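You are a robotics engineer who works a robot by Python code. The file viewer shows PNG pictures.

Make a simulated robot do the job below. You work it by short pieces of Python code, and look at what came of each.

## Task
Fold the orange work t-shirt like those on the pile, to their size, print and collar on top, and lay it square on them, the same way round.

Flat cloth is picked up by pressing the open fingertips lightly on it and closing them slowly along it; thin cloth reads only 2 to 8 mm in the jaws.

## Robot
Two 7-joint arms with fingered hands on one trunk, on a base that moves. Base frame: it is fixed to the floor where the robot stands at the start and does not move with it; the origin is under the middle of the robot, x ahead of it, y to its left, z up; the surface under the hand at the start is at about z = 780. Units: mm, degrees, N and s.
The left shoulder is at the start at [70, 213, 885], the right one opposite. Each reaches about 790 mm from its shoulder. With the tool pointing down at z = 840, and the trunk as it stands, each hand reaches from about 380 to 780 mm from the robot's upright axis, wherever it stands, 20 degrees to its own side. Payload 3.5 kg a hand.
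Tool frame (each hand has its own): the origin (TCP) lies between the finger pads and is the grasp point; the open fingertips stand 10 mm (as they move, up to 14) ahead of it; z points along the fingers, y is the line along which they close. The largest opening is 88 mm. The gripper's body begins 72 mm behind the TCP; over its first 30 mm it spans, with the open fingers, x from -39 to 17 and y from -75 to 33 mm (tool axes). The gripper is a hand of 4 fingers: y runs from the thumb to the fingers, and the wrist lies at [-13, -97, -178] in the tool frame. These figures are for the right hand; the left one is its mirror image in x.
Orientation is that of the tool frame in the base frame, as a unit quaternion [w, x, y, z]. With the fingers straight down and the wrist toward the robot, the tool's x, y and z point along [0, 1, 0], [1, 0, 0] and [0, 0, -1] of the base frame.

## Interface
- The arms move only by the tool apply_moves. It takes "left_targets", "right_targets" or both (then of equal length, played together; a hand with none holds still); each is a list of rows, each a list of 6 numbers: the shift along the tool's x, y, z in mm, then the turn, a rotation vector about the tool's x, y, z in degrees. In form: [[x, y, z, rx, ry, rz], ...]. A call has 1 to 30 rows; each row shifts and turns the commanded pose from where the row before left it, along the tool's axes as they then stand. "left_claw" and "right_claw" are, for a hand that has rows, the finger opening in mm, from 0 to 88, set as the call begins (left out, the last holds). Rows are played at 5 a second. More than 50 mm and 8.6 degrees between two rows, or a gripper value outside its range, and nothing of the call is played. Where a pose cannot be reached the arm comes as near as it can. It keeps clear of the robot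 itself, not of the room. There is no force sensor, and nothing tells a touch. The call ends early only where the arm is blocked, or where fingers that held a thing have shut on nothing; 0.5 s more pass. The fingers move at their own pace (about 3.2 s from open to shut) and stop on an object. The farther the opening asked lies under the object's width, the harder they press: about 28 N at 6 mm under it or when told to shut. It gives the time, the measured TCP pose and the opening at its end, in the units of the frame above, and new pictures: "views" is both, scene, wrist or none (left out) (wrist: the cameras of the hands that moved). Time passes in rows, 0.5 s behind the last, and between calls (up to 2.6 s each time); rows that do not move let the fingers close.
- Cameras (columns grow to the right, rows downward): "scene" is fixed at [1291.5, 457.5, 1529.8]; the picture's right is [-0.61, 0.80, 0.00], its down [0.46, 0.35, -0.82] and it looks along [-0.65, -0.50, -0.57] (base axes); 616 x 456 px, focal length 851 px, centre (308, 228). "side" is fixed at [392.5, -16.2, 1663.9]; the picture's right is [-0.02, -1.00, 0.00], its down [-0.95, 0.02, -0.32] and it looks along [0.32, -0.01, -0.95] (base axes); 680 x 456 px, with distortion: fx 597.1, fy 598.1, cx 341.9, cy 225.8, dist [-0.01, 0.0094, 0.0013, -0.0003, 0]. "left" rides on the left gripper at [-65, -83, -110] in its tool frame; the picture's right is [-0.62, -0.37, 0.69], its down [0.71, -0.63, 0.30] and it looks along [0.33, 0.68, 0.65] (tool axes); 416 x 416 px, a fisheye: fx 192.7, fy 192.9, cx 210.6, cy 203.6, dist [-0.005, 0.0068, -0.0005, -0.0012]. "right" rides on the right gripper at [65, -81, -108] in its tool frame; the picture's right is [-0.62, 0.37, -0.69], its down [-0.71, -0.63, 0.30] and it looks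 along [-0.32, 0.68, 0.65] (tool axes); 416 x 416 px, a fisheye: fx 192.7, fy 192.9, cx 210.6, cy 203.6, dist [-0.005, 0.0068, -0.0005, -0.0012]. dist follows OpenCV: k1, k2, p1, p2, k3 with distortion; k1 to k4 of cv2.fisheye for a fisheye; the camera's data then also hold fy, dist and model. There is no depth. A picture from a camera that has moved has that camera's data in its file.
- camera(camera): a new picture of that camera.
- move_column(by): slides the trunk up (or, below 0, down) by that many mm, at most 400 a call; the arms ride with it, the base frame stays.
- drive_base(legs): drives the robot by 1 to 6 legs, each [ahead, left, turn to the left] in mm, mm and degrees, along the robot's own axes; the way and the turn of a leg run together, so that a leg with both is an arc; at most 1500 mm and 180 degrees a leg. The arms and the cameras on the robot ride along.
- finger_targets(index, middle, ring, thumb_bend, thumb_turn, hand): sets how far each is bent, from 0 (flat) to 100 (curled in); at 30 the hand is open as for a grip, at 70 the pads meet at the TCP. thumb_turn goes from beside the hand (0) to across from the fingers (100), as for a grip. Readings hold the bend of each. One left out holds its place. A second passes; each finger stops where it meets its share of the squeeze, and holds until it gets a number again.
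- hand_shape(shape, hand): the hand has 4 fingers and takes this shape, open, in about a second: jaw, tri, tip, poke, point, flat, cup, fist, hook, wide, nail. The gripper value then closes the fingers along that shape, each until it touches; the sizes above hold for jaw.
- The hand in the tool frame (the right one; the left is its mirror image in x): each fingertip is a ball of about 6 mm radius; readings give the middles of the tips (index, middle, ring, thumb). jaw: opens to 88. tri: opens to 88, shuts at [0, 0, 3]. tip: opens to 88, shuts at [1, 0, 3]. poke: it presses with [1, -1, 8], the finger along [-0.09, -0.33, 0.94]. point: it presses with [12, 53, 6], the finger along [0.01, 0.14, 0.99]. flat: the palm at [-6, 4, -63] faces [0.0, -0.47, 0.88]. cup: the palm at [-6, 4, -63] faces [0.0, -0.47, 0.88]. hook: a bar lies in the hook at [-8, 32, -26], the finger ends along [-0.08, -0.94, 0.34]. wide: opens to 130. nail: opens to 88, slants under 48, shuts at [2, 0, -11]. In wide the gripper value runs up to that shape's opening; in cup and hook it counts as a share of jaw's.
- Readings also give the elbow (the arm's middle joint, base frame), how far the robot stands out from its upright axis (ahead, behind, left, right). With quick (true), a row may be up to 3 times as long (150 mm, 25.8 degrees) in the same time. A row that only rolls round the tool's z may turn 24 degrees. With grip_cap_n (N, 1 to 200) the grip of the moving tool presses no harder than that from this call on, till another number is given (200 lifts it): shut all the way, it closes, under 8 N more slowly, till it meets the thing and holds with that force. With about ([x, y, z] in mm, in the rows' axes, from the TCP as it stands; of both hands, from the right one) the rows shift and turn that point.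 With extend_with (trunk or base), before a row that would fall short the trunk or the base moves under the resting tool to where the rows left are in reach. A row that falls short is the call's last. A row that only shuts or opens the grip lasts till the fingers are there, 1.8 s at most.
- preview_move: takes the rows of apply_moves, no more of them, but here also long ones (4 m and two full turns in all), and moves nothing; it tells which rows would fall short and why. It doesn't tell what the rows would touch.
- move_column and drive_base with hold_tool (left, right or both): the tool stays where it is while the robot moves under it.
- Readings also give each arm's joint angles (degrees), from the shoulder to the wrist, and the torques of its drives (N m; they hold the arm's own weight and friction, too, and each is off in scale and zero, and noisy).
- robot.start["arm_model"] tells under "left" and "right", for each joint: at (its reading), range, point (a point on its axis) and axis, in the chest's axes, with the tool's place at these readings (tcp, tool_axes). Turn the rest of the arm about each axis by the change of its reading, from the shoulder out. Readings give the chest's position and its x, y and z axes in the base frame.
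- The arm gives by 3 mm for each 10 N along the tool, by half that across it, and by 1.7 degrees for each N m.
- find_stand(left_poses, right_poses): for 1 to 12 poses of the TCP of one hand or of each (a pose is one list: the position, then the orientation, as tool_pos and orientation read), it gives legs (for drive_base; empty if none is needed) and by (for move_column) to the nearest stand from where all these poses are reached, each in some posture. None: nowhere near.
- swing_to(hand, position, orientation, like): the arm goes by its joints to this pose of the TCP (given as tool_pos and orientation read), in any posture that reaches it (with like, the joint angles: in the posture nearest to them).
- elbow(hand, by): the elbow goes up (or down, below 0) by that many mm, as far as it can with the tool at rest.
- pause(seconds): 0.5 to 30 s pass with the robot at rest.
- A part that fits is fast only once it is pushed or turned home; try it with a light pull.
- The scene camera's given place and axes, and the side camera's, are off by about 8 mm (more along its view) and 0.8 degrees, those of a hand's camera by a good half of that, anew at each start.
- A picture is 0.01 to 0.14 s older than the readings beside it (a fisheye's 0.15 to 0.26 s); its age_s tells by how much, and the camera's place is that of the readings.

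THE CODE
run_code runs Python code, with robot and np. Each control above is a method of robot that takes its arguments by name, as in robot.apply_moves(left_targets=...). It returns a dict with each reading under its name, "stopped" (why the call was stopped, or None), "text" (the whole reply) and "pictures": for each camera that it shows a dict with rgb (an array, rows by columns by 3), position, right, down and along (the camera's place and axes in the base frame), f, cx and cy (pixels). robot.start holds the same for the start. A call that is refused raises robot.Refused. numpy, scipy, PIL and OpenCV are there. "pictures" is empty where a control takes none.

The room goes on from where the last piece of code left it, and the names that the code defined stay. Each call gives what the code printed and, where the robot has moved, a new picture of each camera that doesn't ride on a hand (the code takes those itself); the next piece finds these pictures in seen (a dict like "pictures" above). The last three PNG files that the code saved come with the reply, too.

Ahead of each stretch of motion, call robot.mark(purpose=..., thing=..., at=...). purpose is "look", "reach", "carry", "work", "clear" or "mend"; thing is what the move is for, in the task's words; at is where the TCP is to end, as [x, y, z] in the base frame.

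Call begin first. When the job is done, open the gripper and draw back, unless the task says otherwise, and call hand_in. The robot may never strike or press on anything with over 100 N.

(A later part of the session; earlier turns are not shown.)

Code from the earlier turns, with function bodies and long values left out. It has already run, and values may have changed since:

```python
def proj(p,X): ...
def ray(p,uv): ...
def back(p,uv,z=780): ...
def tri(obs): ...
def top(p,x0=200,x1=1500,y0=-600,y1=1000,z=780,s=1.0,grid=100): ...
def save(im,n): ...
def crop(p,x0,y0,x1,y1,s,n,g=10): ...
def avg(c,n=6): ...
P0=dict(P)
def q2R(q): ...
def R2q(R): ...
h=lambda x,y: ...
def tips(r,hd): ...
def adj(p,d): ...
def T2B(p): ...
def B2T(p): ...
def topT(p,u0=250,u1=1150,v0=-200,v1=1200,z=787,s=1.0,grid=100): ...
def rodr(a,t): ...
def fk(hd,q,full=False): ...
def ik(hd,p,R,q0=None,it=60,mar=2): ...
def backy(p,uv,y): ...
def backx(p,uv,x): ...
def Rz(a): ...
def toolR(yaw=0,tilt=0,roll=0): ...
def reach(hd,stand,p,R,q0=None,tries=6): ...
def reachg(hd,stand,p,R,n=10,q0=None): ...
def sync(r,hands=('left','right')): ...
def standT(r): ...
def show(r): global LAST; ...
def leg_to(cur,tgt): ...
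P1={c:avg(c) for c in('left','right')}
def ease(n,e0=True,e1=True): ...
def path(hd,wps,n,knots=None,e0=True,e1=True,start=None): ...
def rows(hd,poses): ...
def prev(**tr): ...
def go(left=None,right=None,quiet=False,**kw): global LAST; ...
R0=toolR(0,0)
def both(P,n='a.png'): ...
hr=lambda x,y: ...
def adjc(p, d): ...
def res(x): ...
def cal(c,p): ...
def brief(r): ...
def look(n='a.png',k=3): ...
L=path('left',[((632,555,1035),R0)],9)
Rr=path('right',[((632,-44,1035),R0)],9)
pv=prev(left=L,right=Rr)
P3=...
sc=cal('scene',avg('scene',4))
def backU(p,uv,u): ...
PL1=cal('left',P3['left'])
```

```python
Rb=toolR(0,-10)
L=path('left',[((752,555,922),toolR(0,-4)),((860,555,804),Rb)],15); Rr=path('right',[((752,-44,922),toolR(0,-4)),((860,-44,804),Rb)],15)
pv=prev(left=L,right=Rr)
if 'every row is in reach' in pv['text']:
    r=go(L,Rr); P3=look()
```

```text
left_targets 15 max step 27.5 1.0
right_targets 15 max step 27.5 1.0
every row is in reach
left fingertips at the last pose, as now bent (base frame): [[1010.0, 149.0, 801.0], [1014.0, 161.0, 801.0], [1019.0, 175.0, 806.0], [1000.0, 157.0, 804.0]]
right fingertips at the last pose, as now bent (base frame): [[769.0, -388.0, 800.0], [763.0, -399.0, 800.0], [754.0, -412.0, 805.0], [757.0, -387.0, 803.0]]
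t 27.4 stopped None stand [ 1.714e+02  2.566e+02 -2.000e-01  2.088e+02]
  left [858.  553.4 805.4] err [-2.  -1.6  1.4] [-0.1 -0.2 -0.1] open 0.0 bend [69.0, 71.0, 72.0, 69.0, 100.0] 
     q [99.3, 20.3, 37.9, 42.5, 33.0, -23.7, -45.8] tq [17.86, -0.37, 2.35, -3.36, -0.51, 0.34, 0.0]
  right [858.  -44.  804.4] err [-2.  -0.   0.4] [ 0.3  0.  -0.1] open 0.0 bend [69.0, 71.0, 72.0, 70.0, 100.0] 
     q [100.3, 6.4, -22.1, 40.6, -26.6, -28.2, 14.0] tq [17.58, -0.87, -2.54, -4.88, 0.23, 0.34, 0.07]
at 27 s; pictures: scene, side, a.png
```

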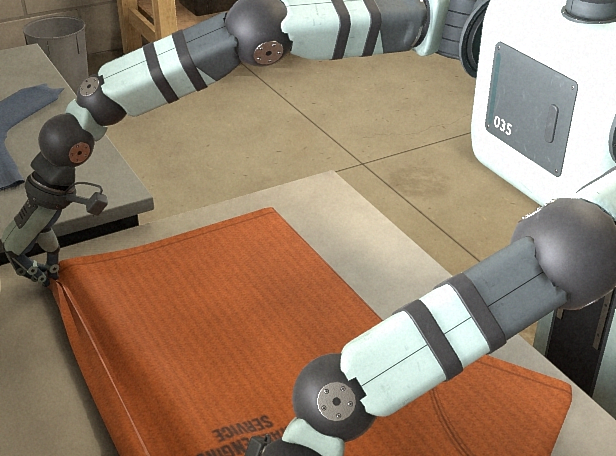

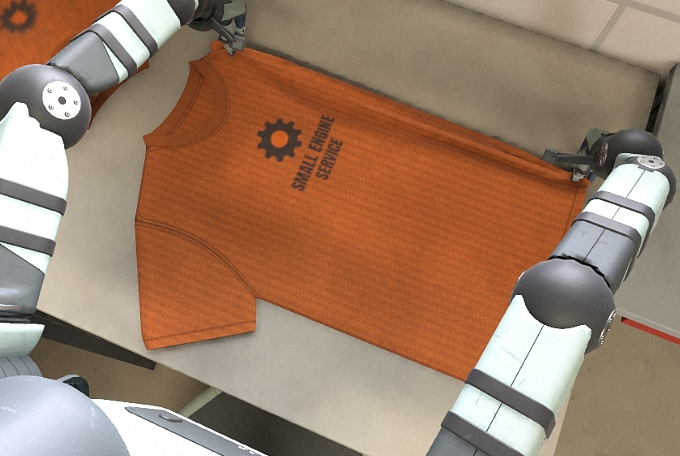

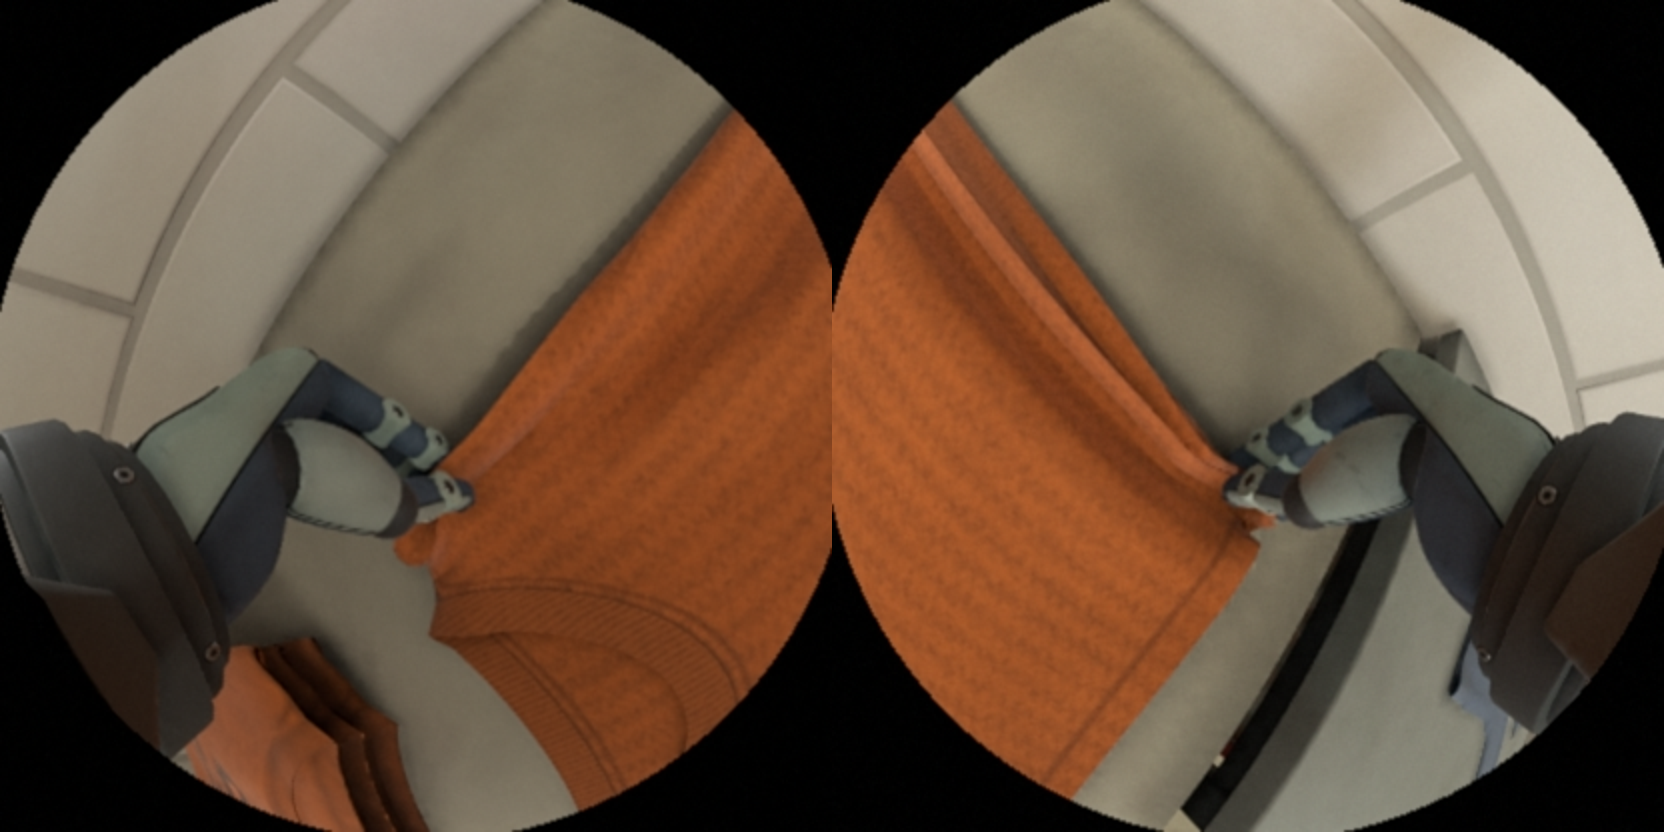

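```python
robot.mark(purpose='clear',thing='orange work t-shirt, far fold',at=T2B([862,555,850]).tolist())
def rel(v): return [((862,v,804),Rb),((864,v,805),Rb),((866,v,807),Rb),((867,v,812),Rb),((867,v,822),toolR(0,-9)),((864,v,838),toolR(0,-8)),((856,v,856),toolR(0,-7))]
L=rel(555); Rr=rel(-44)
L+=path('left',[((740,554,895),toolR(0,-3)),((590,553,865),R0)],11,start=L[-1],e0=False); Rr+=path('right',[((740,-43,895),toolR(0,-3)),((590,-42,865),R0)],11,start=Rr[-1],e0=False)
pv=prev(left=L,right=Rr)
if 'every row is in reach' in pv['text']:
    go(L[:7],Rr[:7],left_claw=52,right_claw=52,quiet=True)
    PA={c:avg(c,2) for c in('left','right','side')}
    robot.mark(purpose='reach',thing='orange work t-shirt, near fold line',at=T2B([590,553,792]).tolist())
    r=go(L[7:],Rr[7:]); P3=look()
    both(PA,'c.png')
    save(topT(cal('side',avg('side',3)),300,1100,-200,800),'b.png')
```

```text
left_targets 18 max step 29.9 1.0
right_targets 18 max step 29.9 1.0
every row is in reach
left fingertips at the last pose, as now bent (base frame): [[763.0, 257.0, 862.0], [767.0, 269.0, 862.0], [772.0, 284.0, 866.0], [753.0, 266.0, 863.0]]
right fingertips at the last pose, as now bent (base frame): [[524.0, -276.0, 861.0], [517.0, -287.0, 861.0], [509.0, -300.0, 865.0], [511.0, -275.0, 862.0]]
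t 33.4 stopped None stand [ 1.714e+02  2.566e+02 -2.000e-01  2.097e+02]
  left [588.3 552.2 865.7] err [-1.7 -0.8  0.7] [ 0.  -0.4  0.1] open 51.1 bend [46.0, 47.0, 47.0, 49.0, 100.0] 
     q [142.9, 71.9, 32.3, 137.3, 54.7, 26.5, -35.2] tq [6.85, -7.23, 4.71, 0.17, -0.62, 0.39, 0.06]
  right [586.9 -41.5 866.3] err [-3.1  0.5  1.3] [-0.   0.2  0.1] open 51.0 bend [46.0, 46.0, 46.0, 48.0, 100.0] 
     q [138.6, -5.0, -38.6, 136.0, -43.3, 23.7, -25.5] tq [10.38, -2.35, -3.13, -2.53, -0.44, 0.5, 0.01]
at 33 s; pictures: scene, side, a.png, c.png, b.png
```

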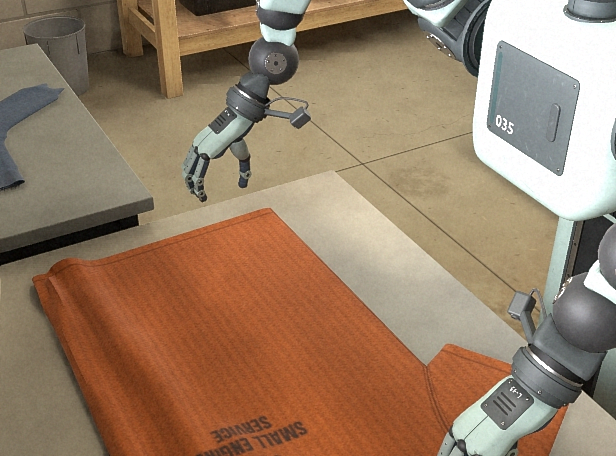

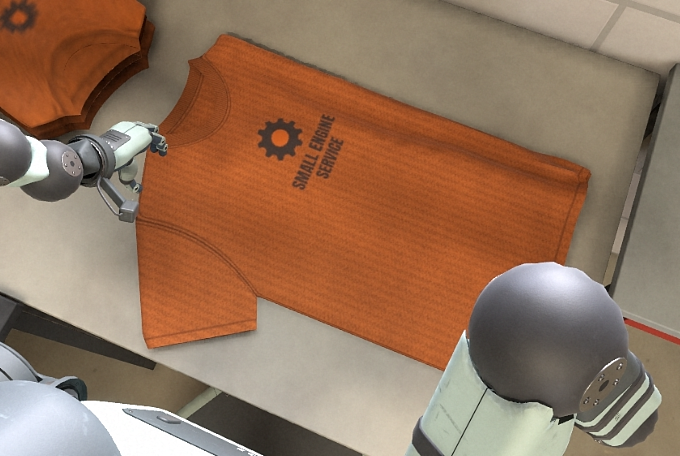

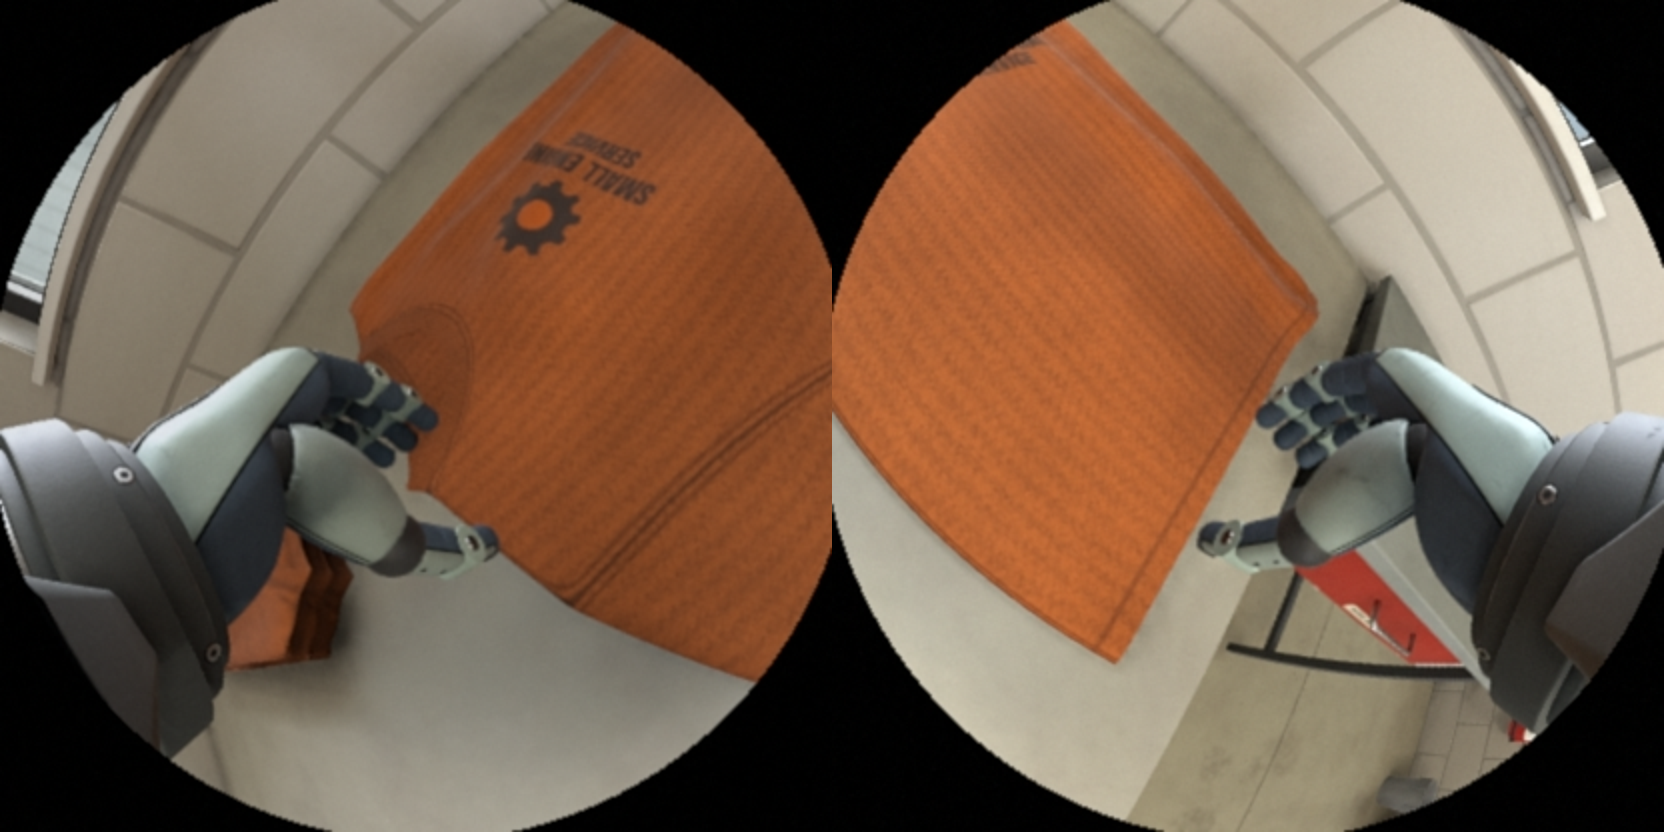

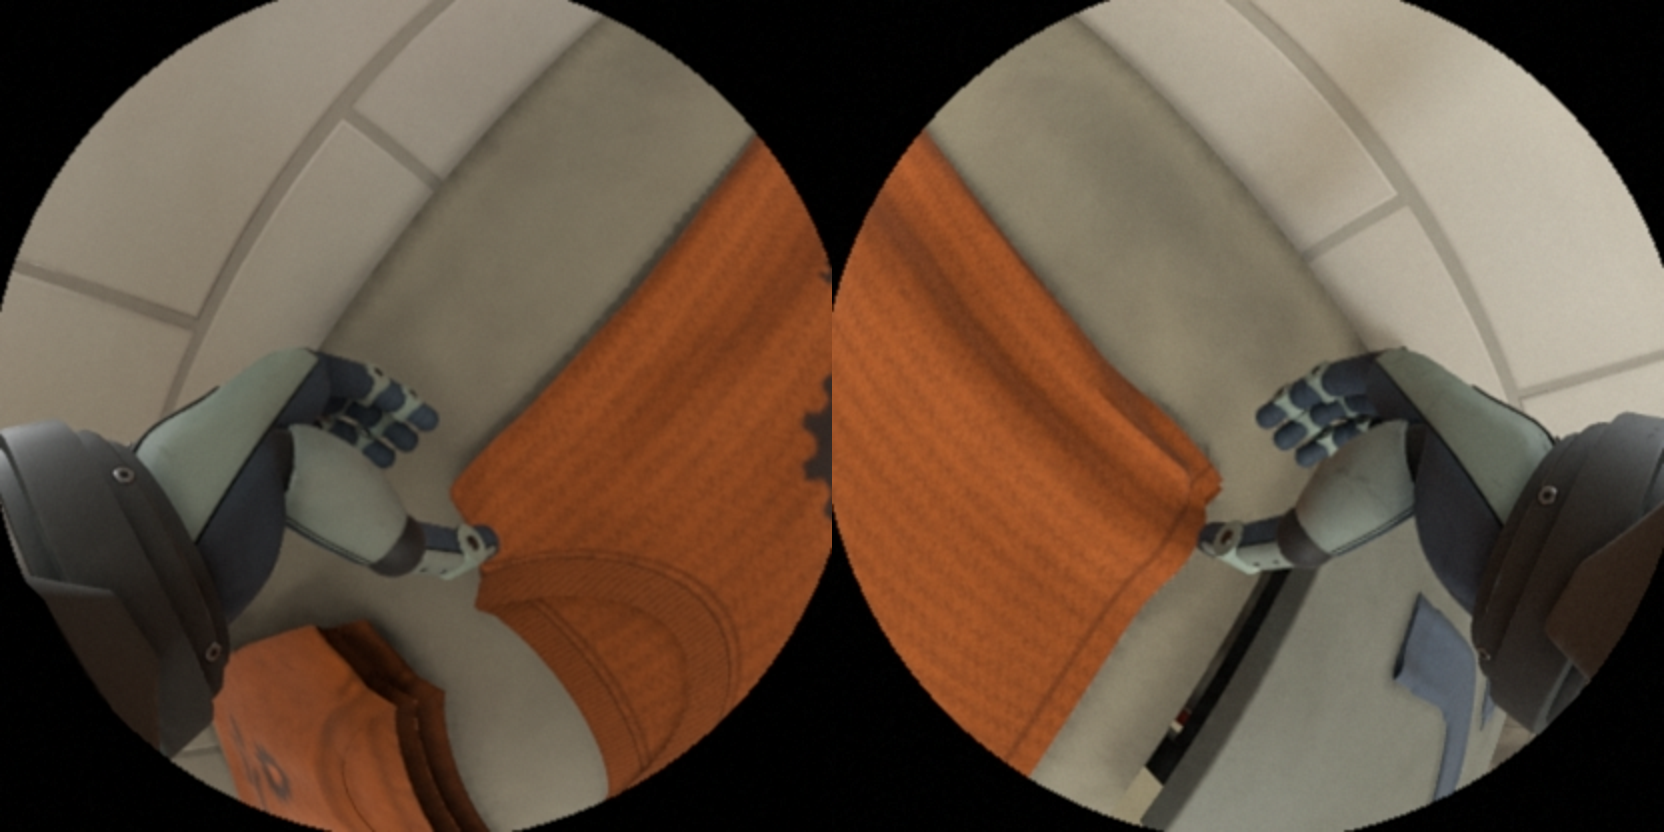

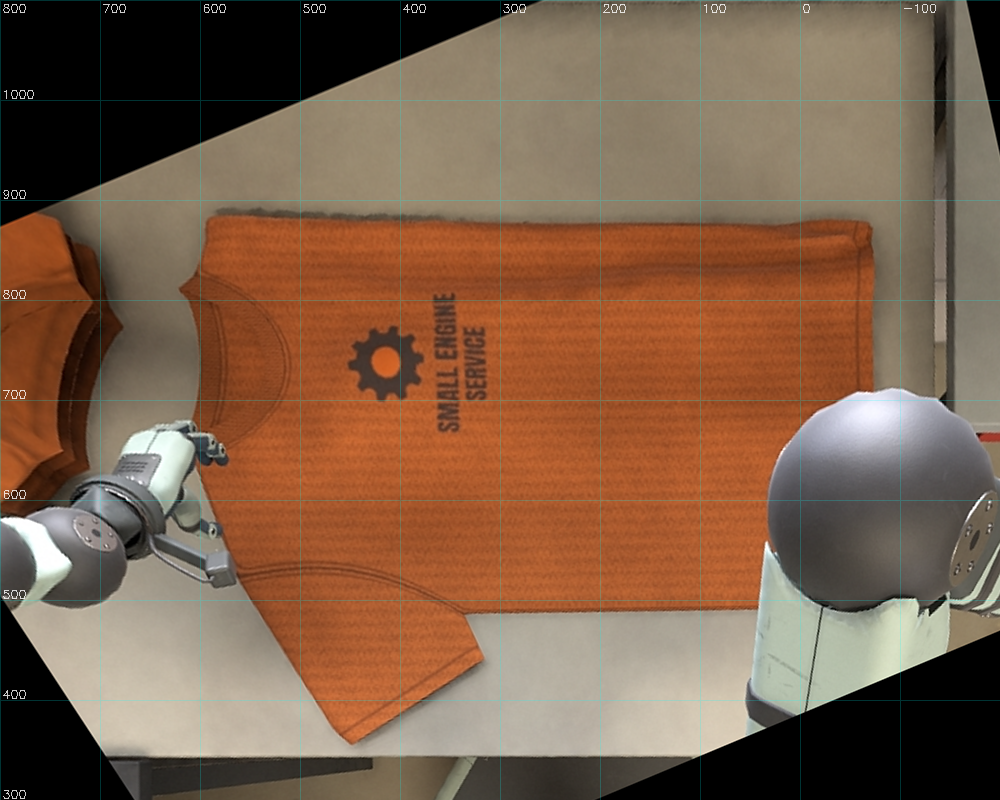

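```python
GL=np.array([591,551.]); GR=np.array([595,-42.])
r=go(path('left',[((*GL,799),R0)],5),path('right',[((*GR,799),R0)],5),quiet=True); brief(r)
for z in (795,792):
    r=go([((*GL,z),R0)],[((*GR,z),R0)],quiet=True); brief(r)
P3=look()
```

```text
l cmd z 799.0 err [-2.9 -0.5  1.2] op 51.1 tipz [3.8, 3.9, 0.3, 1.8] tq [8.3, -4.82, 4.78, 1.31, -0.59, 0.27, 0.01]
r cmd z 799.0 err [-3.1  0.1  1.4] op 51.0 tipz [2.6, 3.2, 0.8, 2.1] tq [10.85, -1.48, -2.37, -1.16, -0.47, 0.52, 0.05]
l cmd z 795.0 err [-2.2 -0.5  1.5] op 50.4 tipz [2.8, 3.9, 0.3, 1.8] tq [7.51, -5.63, 4.69, 1.03, -0.53, 0.18, 0.07]
r cmd z 795.0 err [-1.9  0.1  0.6] op 51.0 tipz [2.6, 3.2, 0.8, 2.1] tq [11.14, -1.18, -2.83, -1.4, -0.38, 0.36, 0.08]
l cmd z 792.0 err [-1.7 -0.6  3.5] op 51.2 tipz [3.7, 3.9, 0.3, 1.8] tq [6.4, -4.66, 3.17, 1.4, -0.27, -0.07, -0.03]
r cmd z 792.0 err [-2.2  0.2  0.9] op 51.1 tipz [2.6, 3.2, 0.8, 2.1] tq [9.86, -1.11, -2.35, -0.83, -0.15, 0.09, 0.06]
at 37 s; pictures: scene, side, a.png
```

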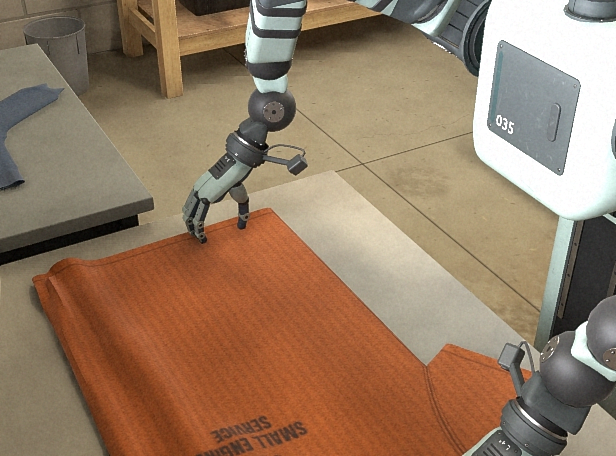

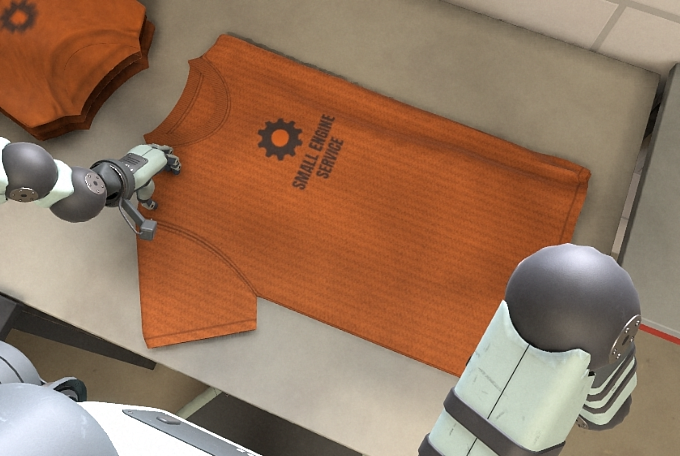

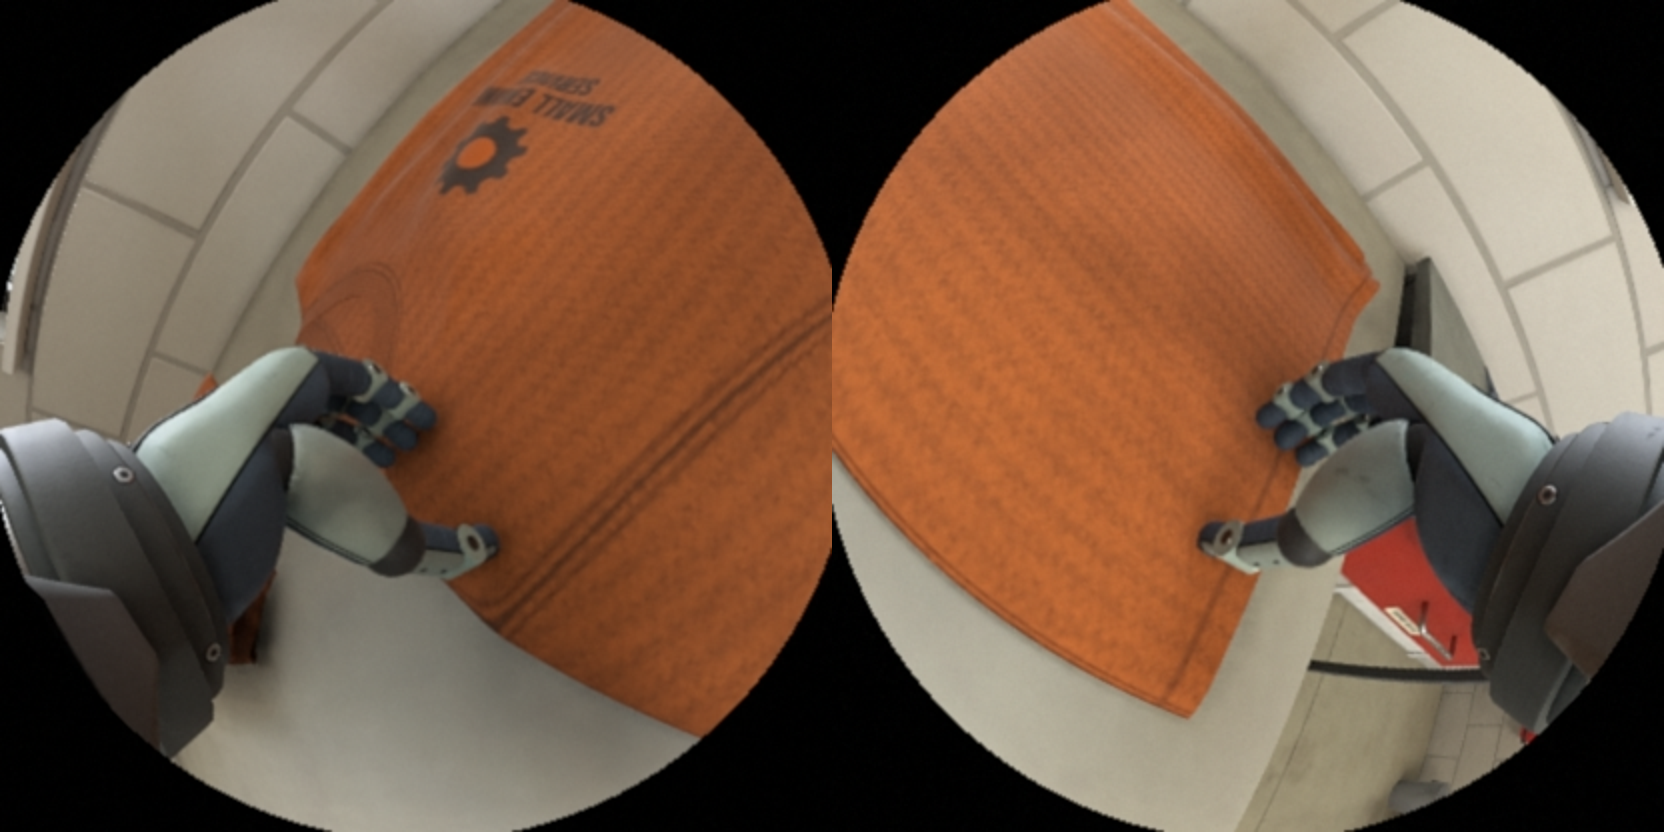

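```python
r=go([((*GL,791),R0)]*10,[((*GR,790),R0)]*10,left_claw=0,right_claw=0,quiet=True); brief(r); print(r['left_fingertips'],r['right_fingertips'])
P3=look()
save(topT(cal('side',avg('side',3)),300,1100,-200,800),'b.png')
```

```text
l cmd z 791.0 err [-1.6 -1.3  5.3] op 0.0 tipz [5.3, 3.2, 0.8, 4.3] tq [4.28, -5.3, 2.26, 0.94, 0.2, -0.05, -0.08]
r cmd z 790.0 err [-2.1 -0.1  4. ] op 0.0 tipz [4.2, 3.3, 0.4, 3.6] tq [8.85, -1.57, -2.33, -0.54, 0.37, -0.28, 0.01]
[[-6.7, 5.9, 5.3], [8.8, 4.9, 3.2], [23.3, 1.1, 0.8], [-0.2, -11.8, 4.3]] [[5.6, 7.7, 4.2], [-9.6, 4.4, 3.3], [-24.3, -1.0, 0.4], [-0.4, -10.7, 3.6]]
at 40 s; pictures: scene, side, a.png, b.png
```

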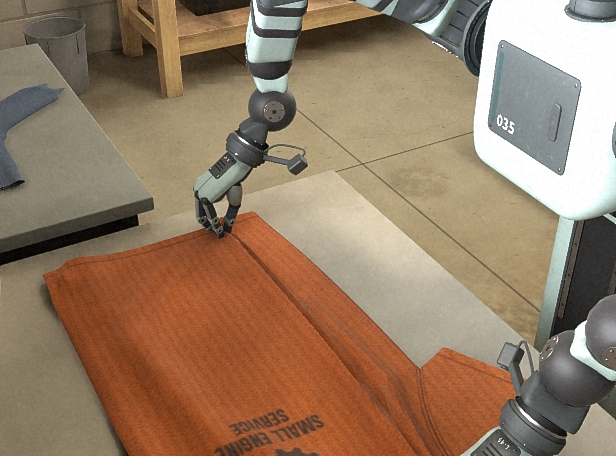

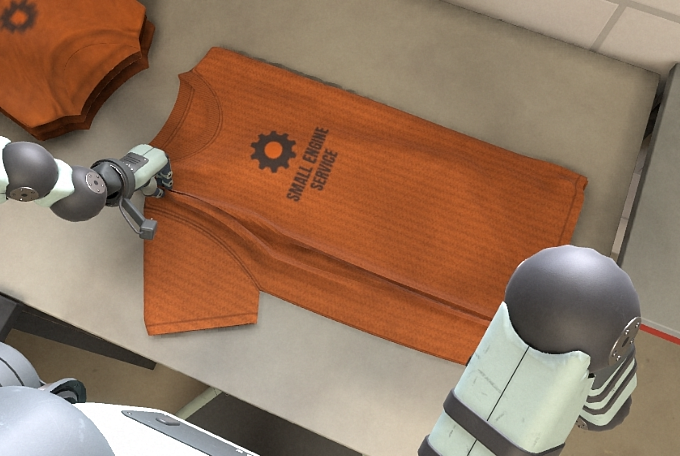

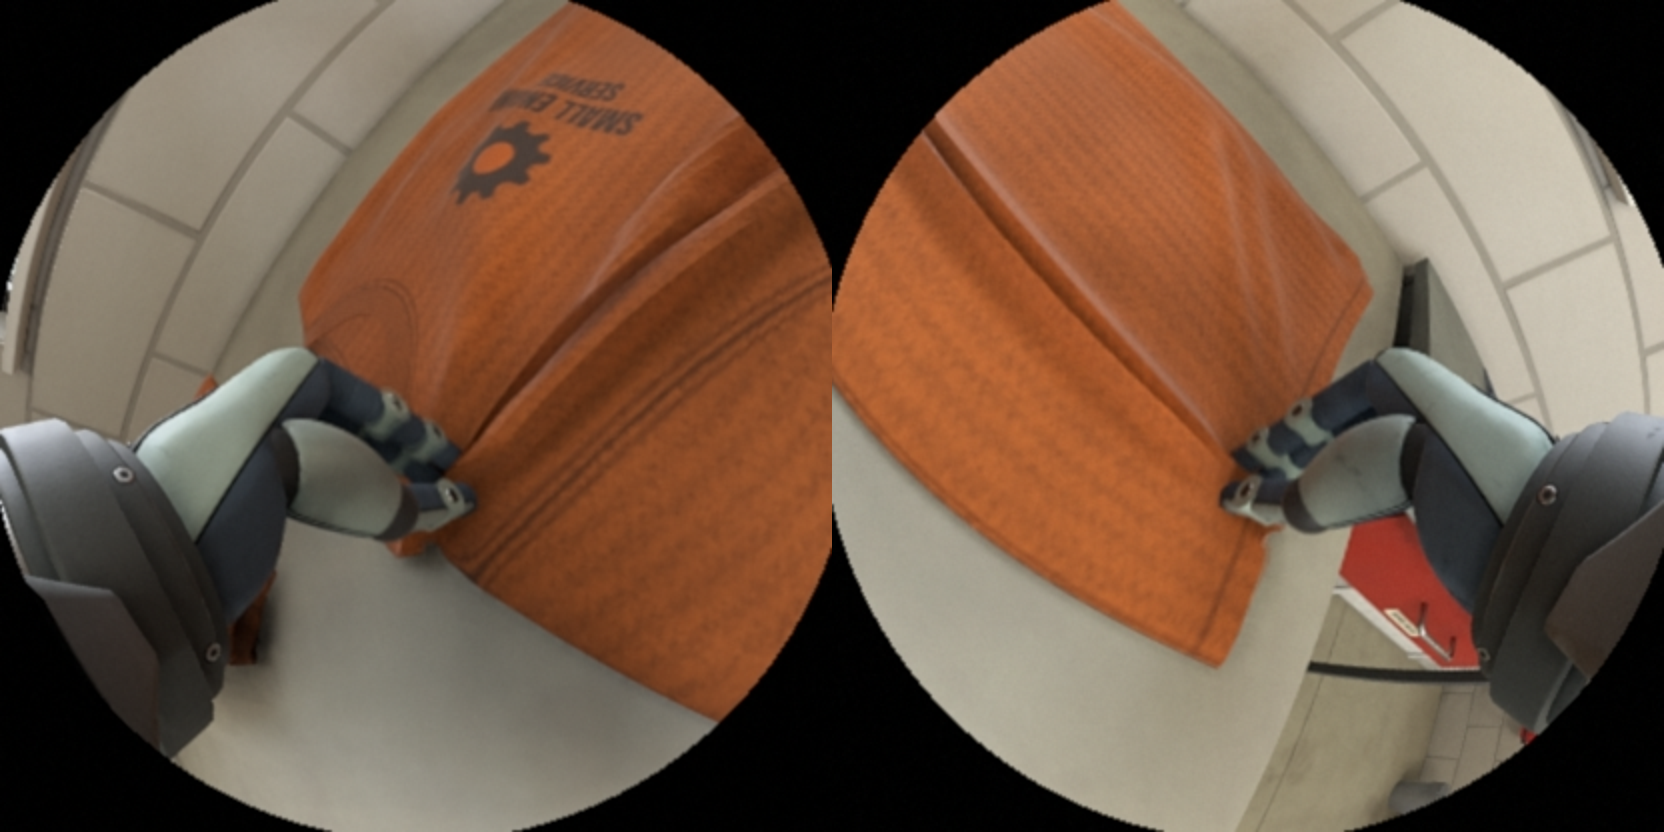

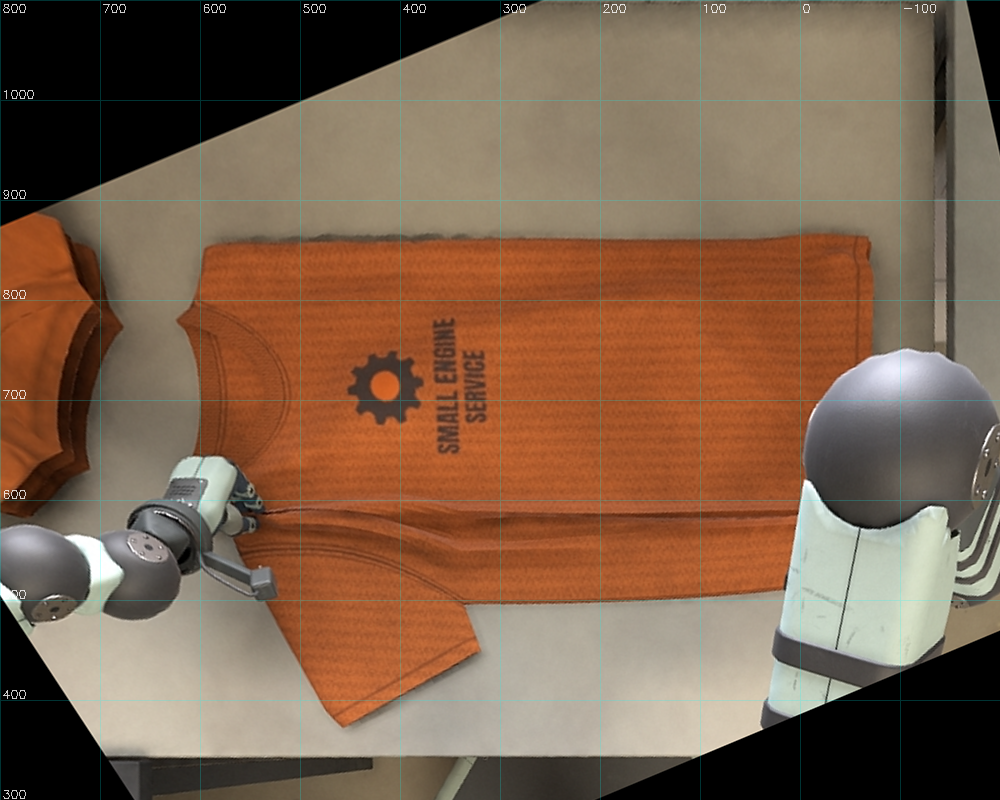

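```python
robot.mark(purpose='work',thing='orange work t-shirt: fold the near side under',at=T2B([585,552,805]).tolist())
W=[(596,815,0),(610,868,1),(650,942,3),(722,1008,6),(770,1031,8),(815,1040,10)]
L=path('left',[((u,553,z),toolR(0,t)) for u,z,t in W],18); Rr=path('right',[((u+3,-45,z),toolR(0,t)) for u,z,t in W],18)
pv=prev(left=L,right=Rr)
if 'every row is in reach' in pv['text']:
    r=go(L,Rr); P3=look()
```

```text
left_targets 18 max step 26.0 0.9
right_targets 18 max step 26.1 0.9
every row is in reach
left fingertips at the last pose, as now bent (base frame): [[968.0, 164.0, 1038.0], [973.0, 178.0, 1038.0], [977.0, 192.0, 1040.0], [958.0, 175.0, 1036.0]]
right fingertips at the last pose, as now bent (base frame): [[732.0, -373.0, 1037.0], [725.0, -385.0, 1037.0], [715.0, -397.0, 1039.0], [718.0, -372.0, 1036.0]]
t 44.4 stopped None stand [ 1.714e+02  2.566e+02 -2.000e-01  2.104e+02]
  left [ 812.9  551.5 1040.7] err [-2.1 -1.5  0.7] [ 0.3 -0.1 -0. ] open 0.0 bend [70.0, 70.0, 72.0, 69.0, 100.0] 
     q [137.4, 40.3, 44.1, 85.5, 44.5, -2.9, -43.4] tq [13.9, -3.75, 5.07, -3.04, -0.62, 0.61, 0.07]
  right [ 815.9  -45.7 1040. ] err [-2.1 -0.7 -0. ] [ 0.   0.1 -0.1] open 0.0 bend [68.0, 70.0, 72.0, 70.0, 100.0] 
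     q [140.4, -5.3, -34.1, 84.0, -35.0, -8.2, 8.6] tq [14.64, -1.58, -4.03, -4.99, 0.54, 0.78, -0.04]
at 45 s; pictures: scene, side, a.png
```

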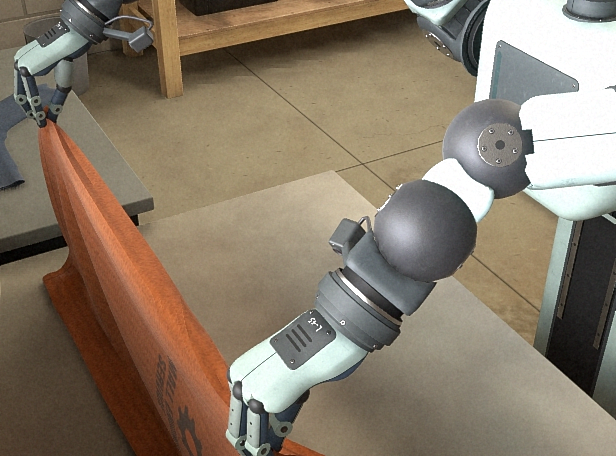

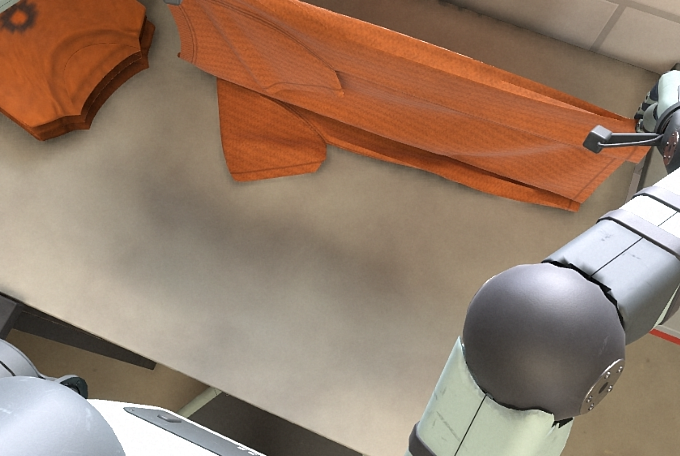

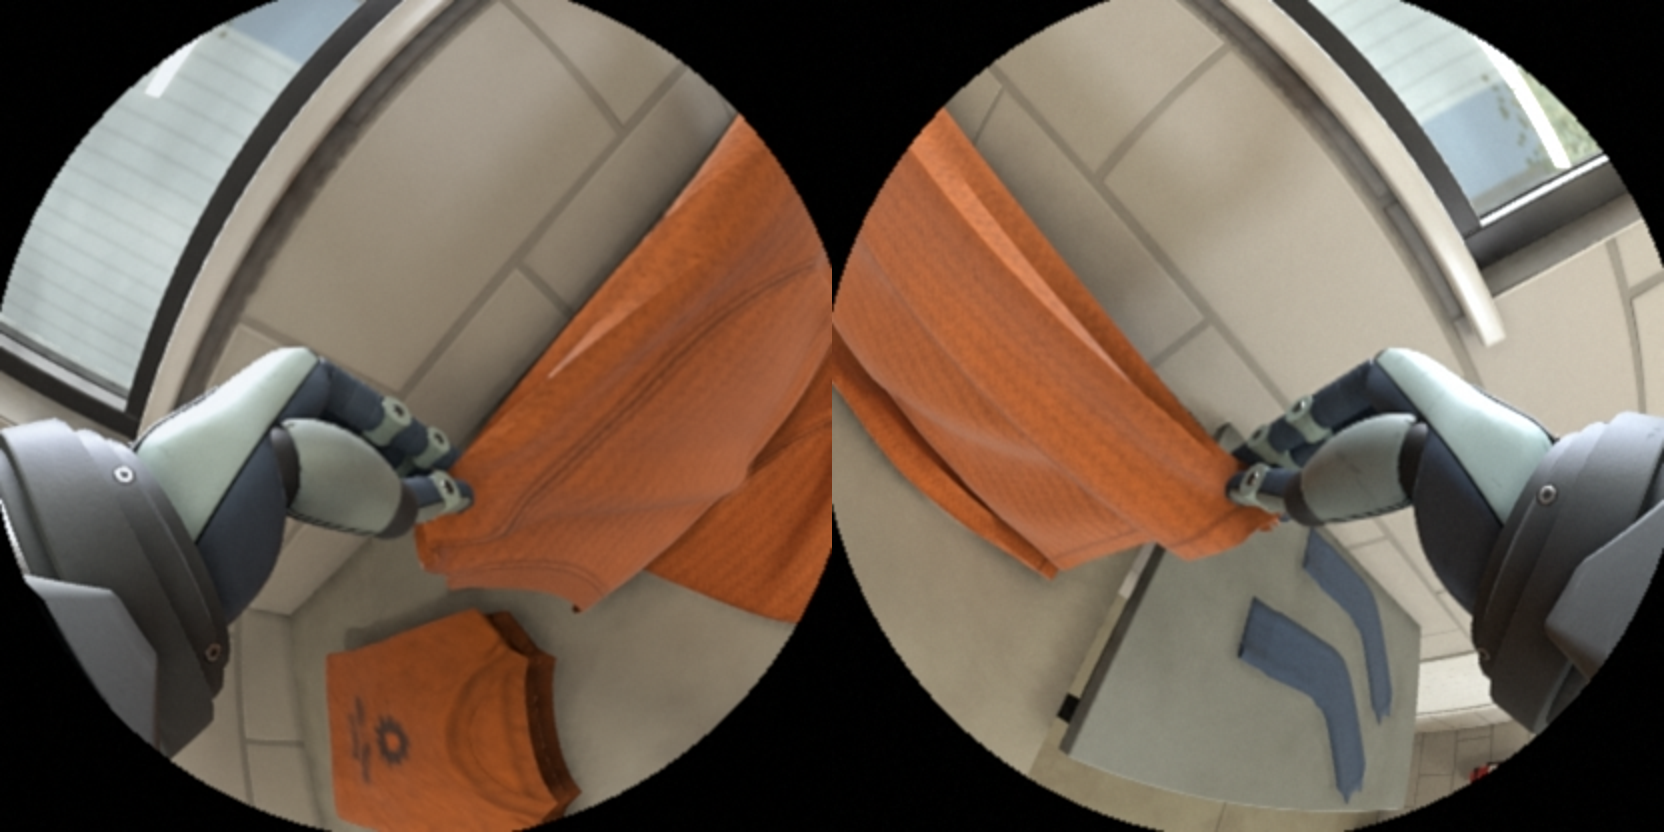

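```python
PL2=cal('left',avg('left',8)); sd=cal('side',avg('side',6))
crop(sd,140,0,420,200,5,'a.png')
save(np.hstack([topT(PL2,500,1000,620,1120,z=z,s=1.6,grid=50) for z in (826,)]+[topT(sd,500,1000,620,1120,z=826,s=1.6,grid=50)]),'b.png')
save(topT(sd,500,1000,-200,700,s=1.3),'c.png')
```

```text
at 49 s; pictures: a.png, b.png, c.png
```

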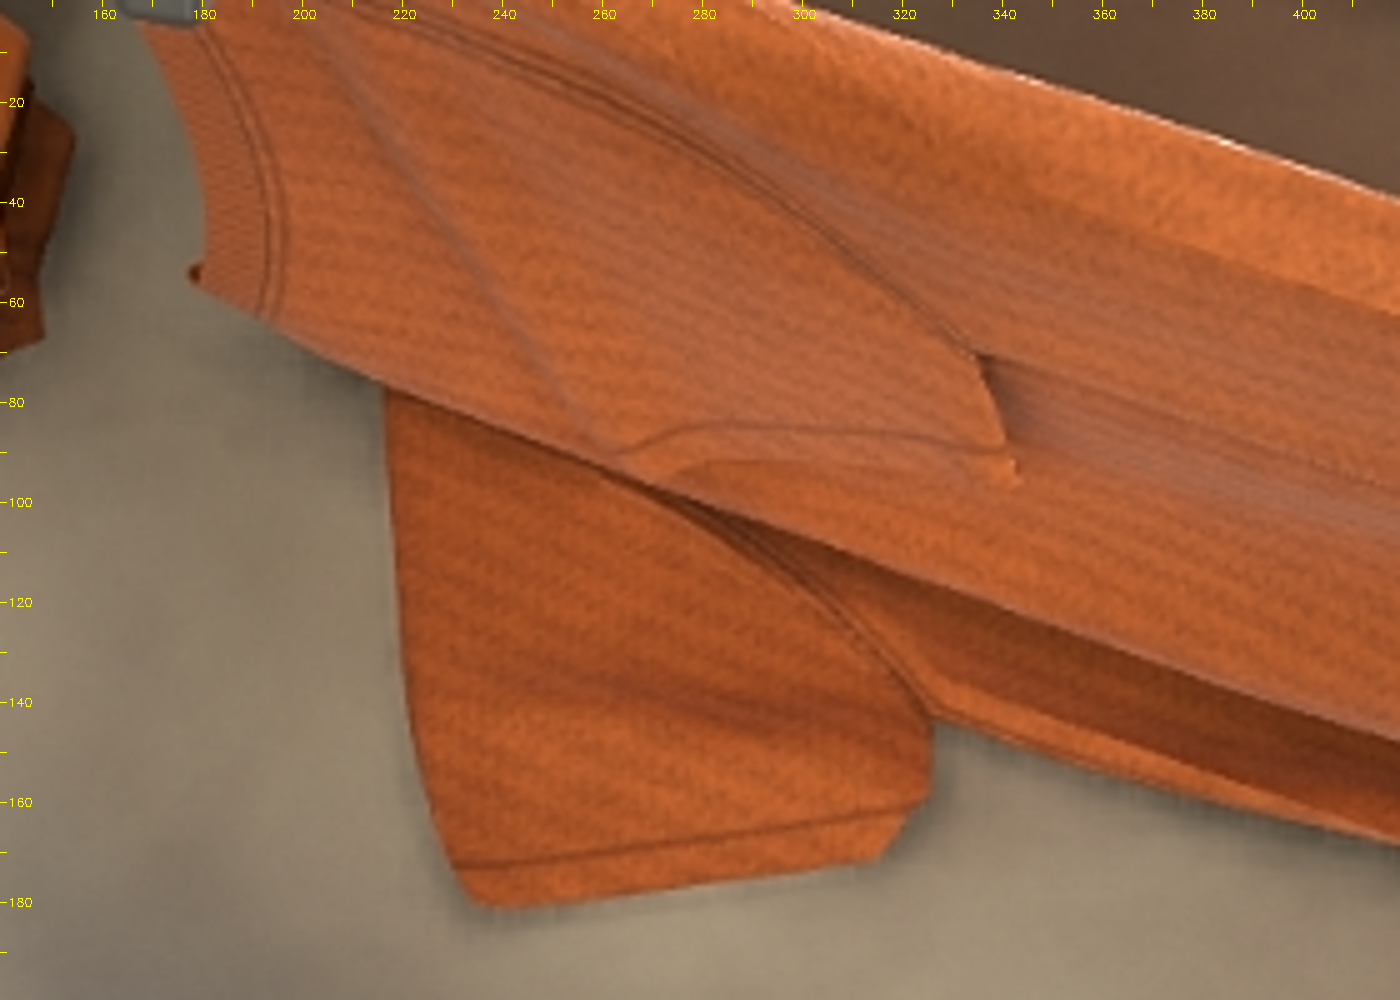

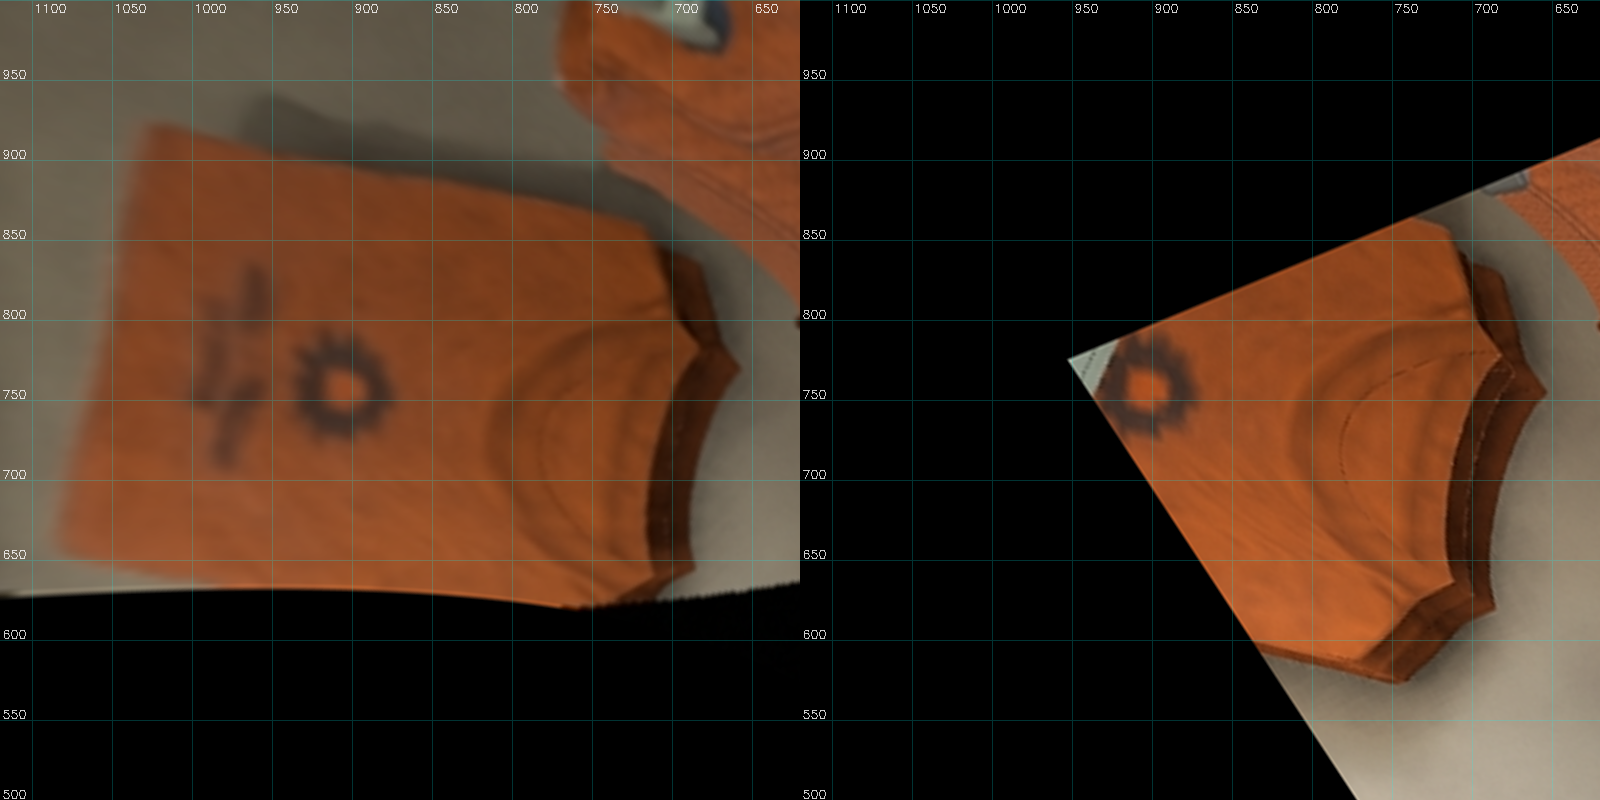

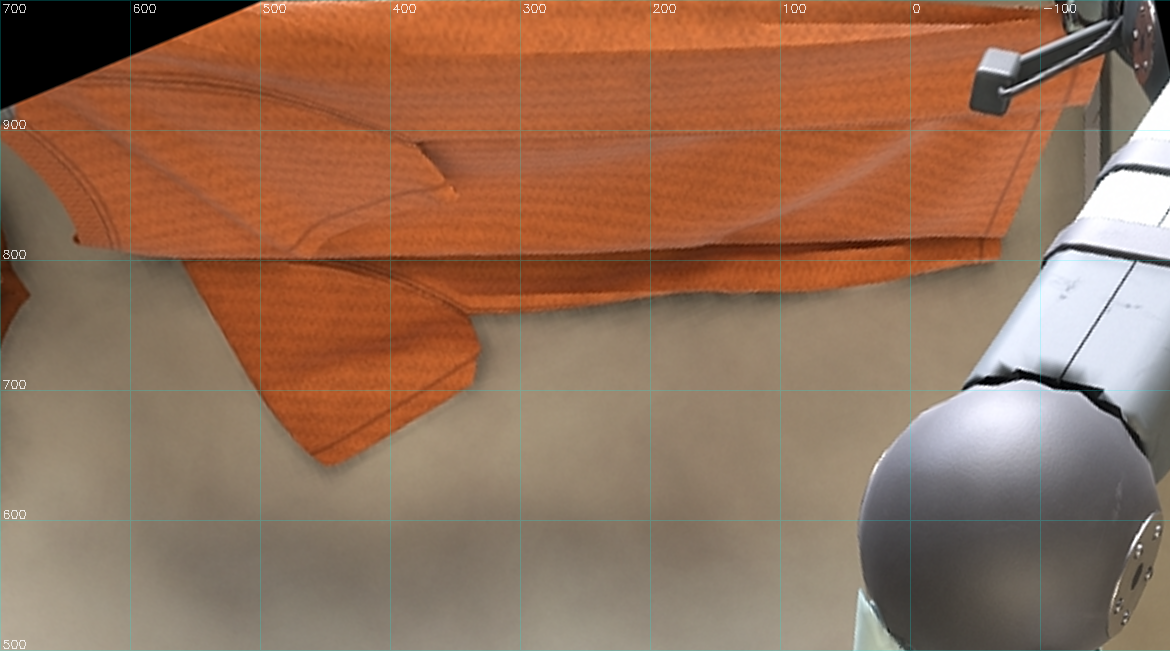

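```python
W=[(790,1022,11),(697,925,17),(590,808,22)]
L=path('left',[((u,553,z),toolR(0,t)) for u,z,t in W],15); Rr=path('right',[((u+3,-45,z),toolR(0,t)) for u,z,t in W],15)
pv=prev(left=L,right=Rr)
if 'every row is in reach' in pv['text']:
    r=go(L,Rr); P3=look(); save(topT(cal('side',avg('side',3)),400,1000,-200,800,z=792),'b.png')
```

```text
left_targets 15 max step 27.6 1.2
right_targets 15 max step 27.6 1.2
every row is in reach
left fingertips at the last pose, as now bent (base frame): [[764.0, 256.0, 806.0], [770.0, 270.0, 806.0], [771.0, 284.0, 808.0], [755.0, 266.0, 802.0]]
right fingertips at the last pose, as now bent (base frame): [[528.0, -281.0, 806.0], [520.0, -294.0, 806.0], [510.0, -305.0, 807.0], [516.0, -281.0, 803.0]]
t 53.7 stopped None stand [ 1.714e+02  2.566e+02 -2.000e-01  2.092e+02]
  left [587.1 552.3 809.1] err [-2.9 -0.7  1.1] [-0.1  0.2  0. ] open 0.0 bend [70.0, 70.0, 72.0, 69.0, 100.0] 
     q [115.4, 87.3, 15.7, 139.1, -26.9, 47.7, -107.5] tq [3.99, -4.54, 4.04, 2.7, -1.09, -0.07, 0.06]
  right [591.1 -45.7 808.2] err [-1.9 -0.7  0.2] [0.2 0.2 0.1] open 0.0 bend [67.0, 70.0, 72.0, 70.0, 100.0] 
     q [117.8, 39.8, -22.1, 135.6, -73.7, 48.6, -92.6] tq [8.75, -3.93, -0.9, 0.05, -0.98, 0.06, 0.07]
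at 54 s; pictures: scene, side, a.png, b.png
```

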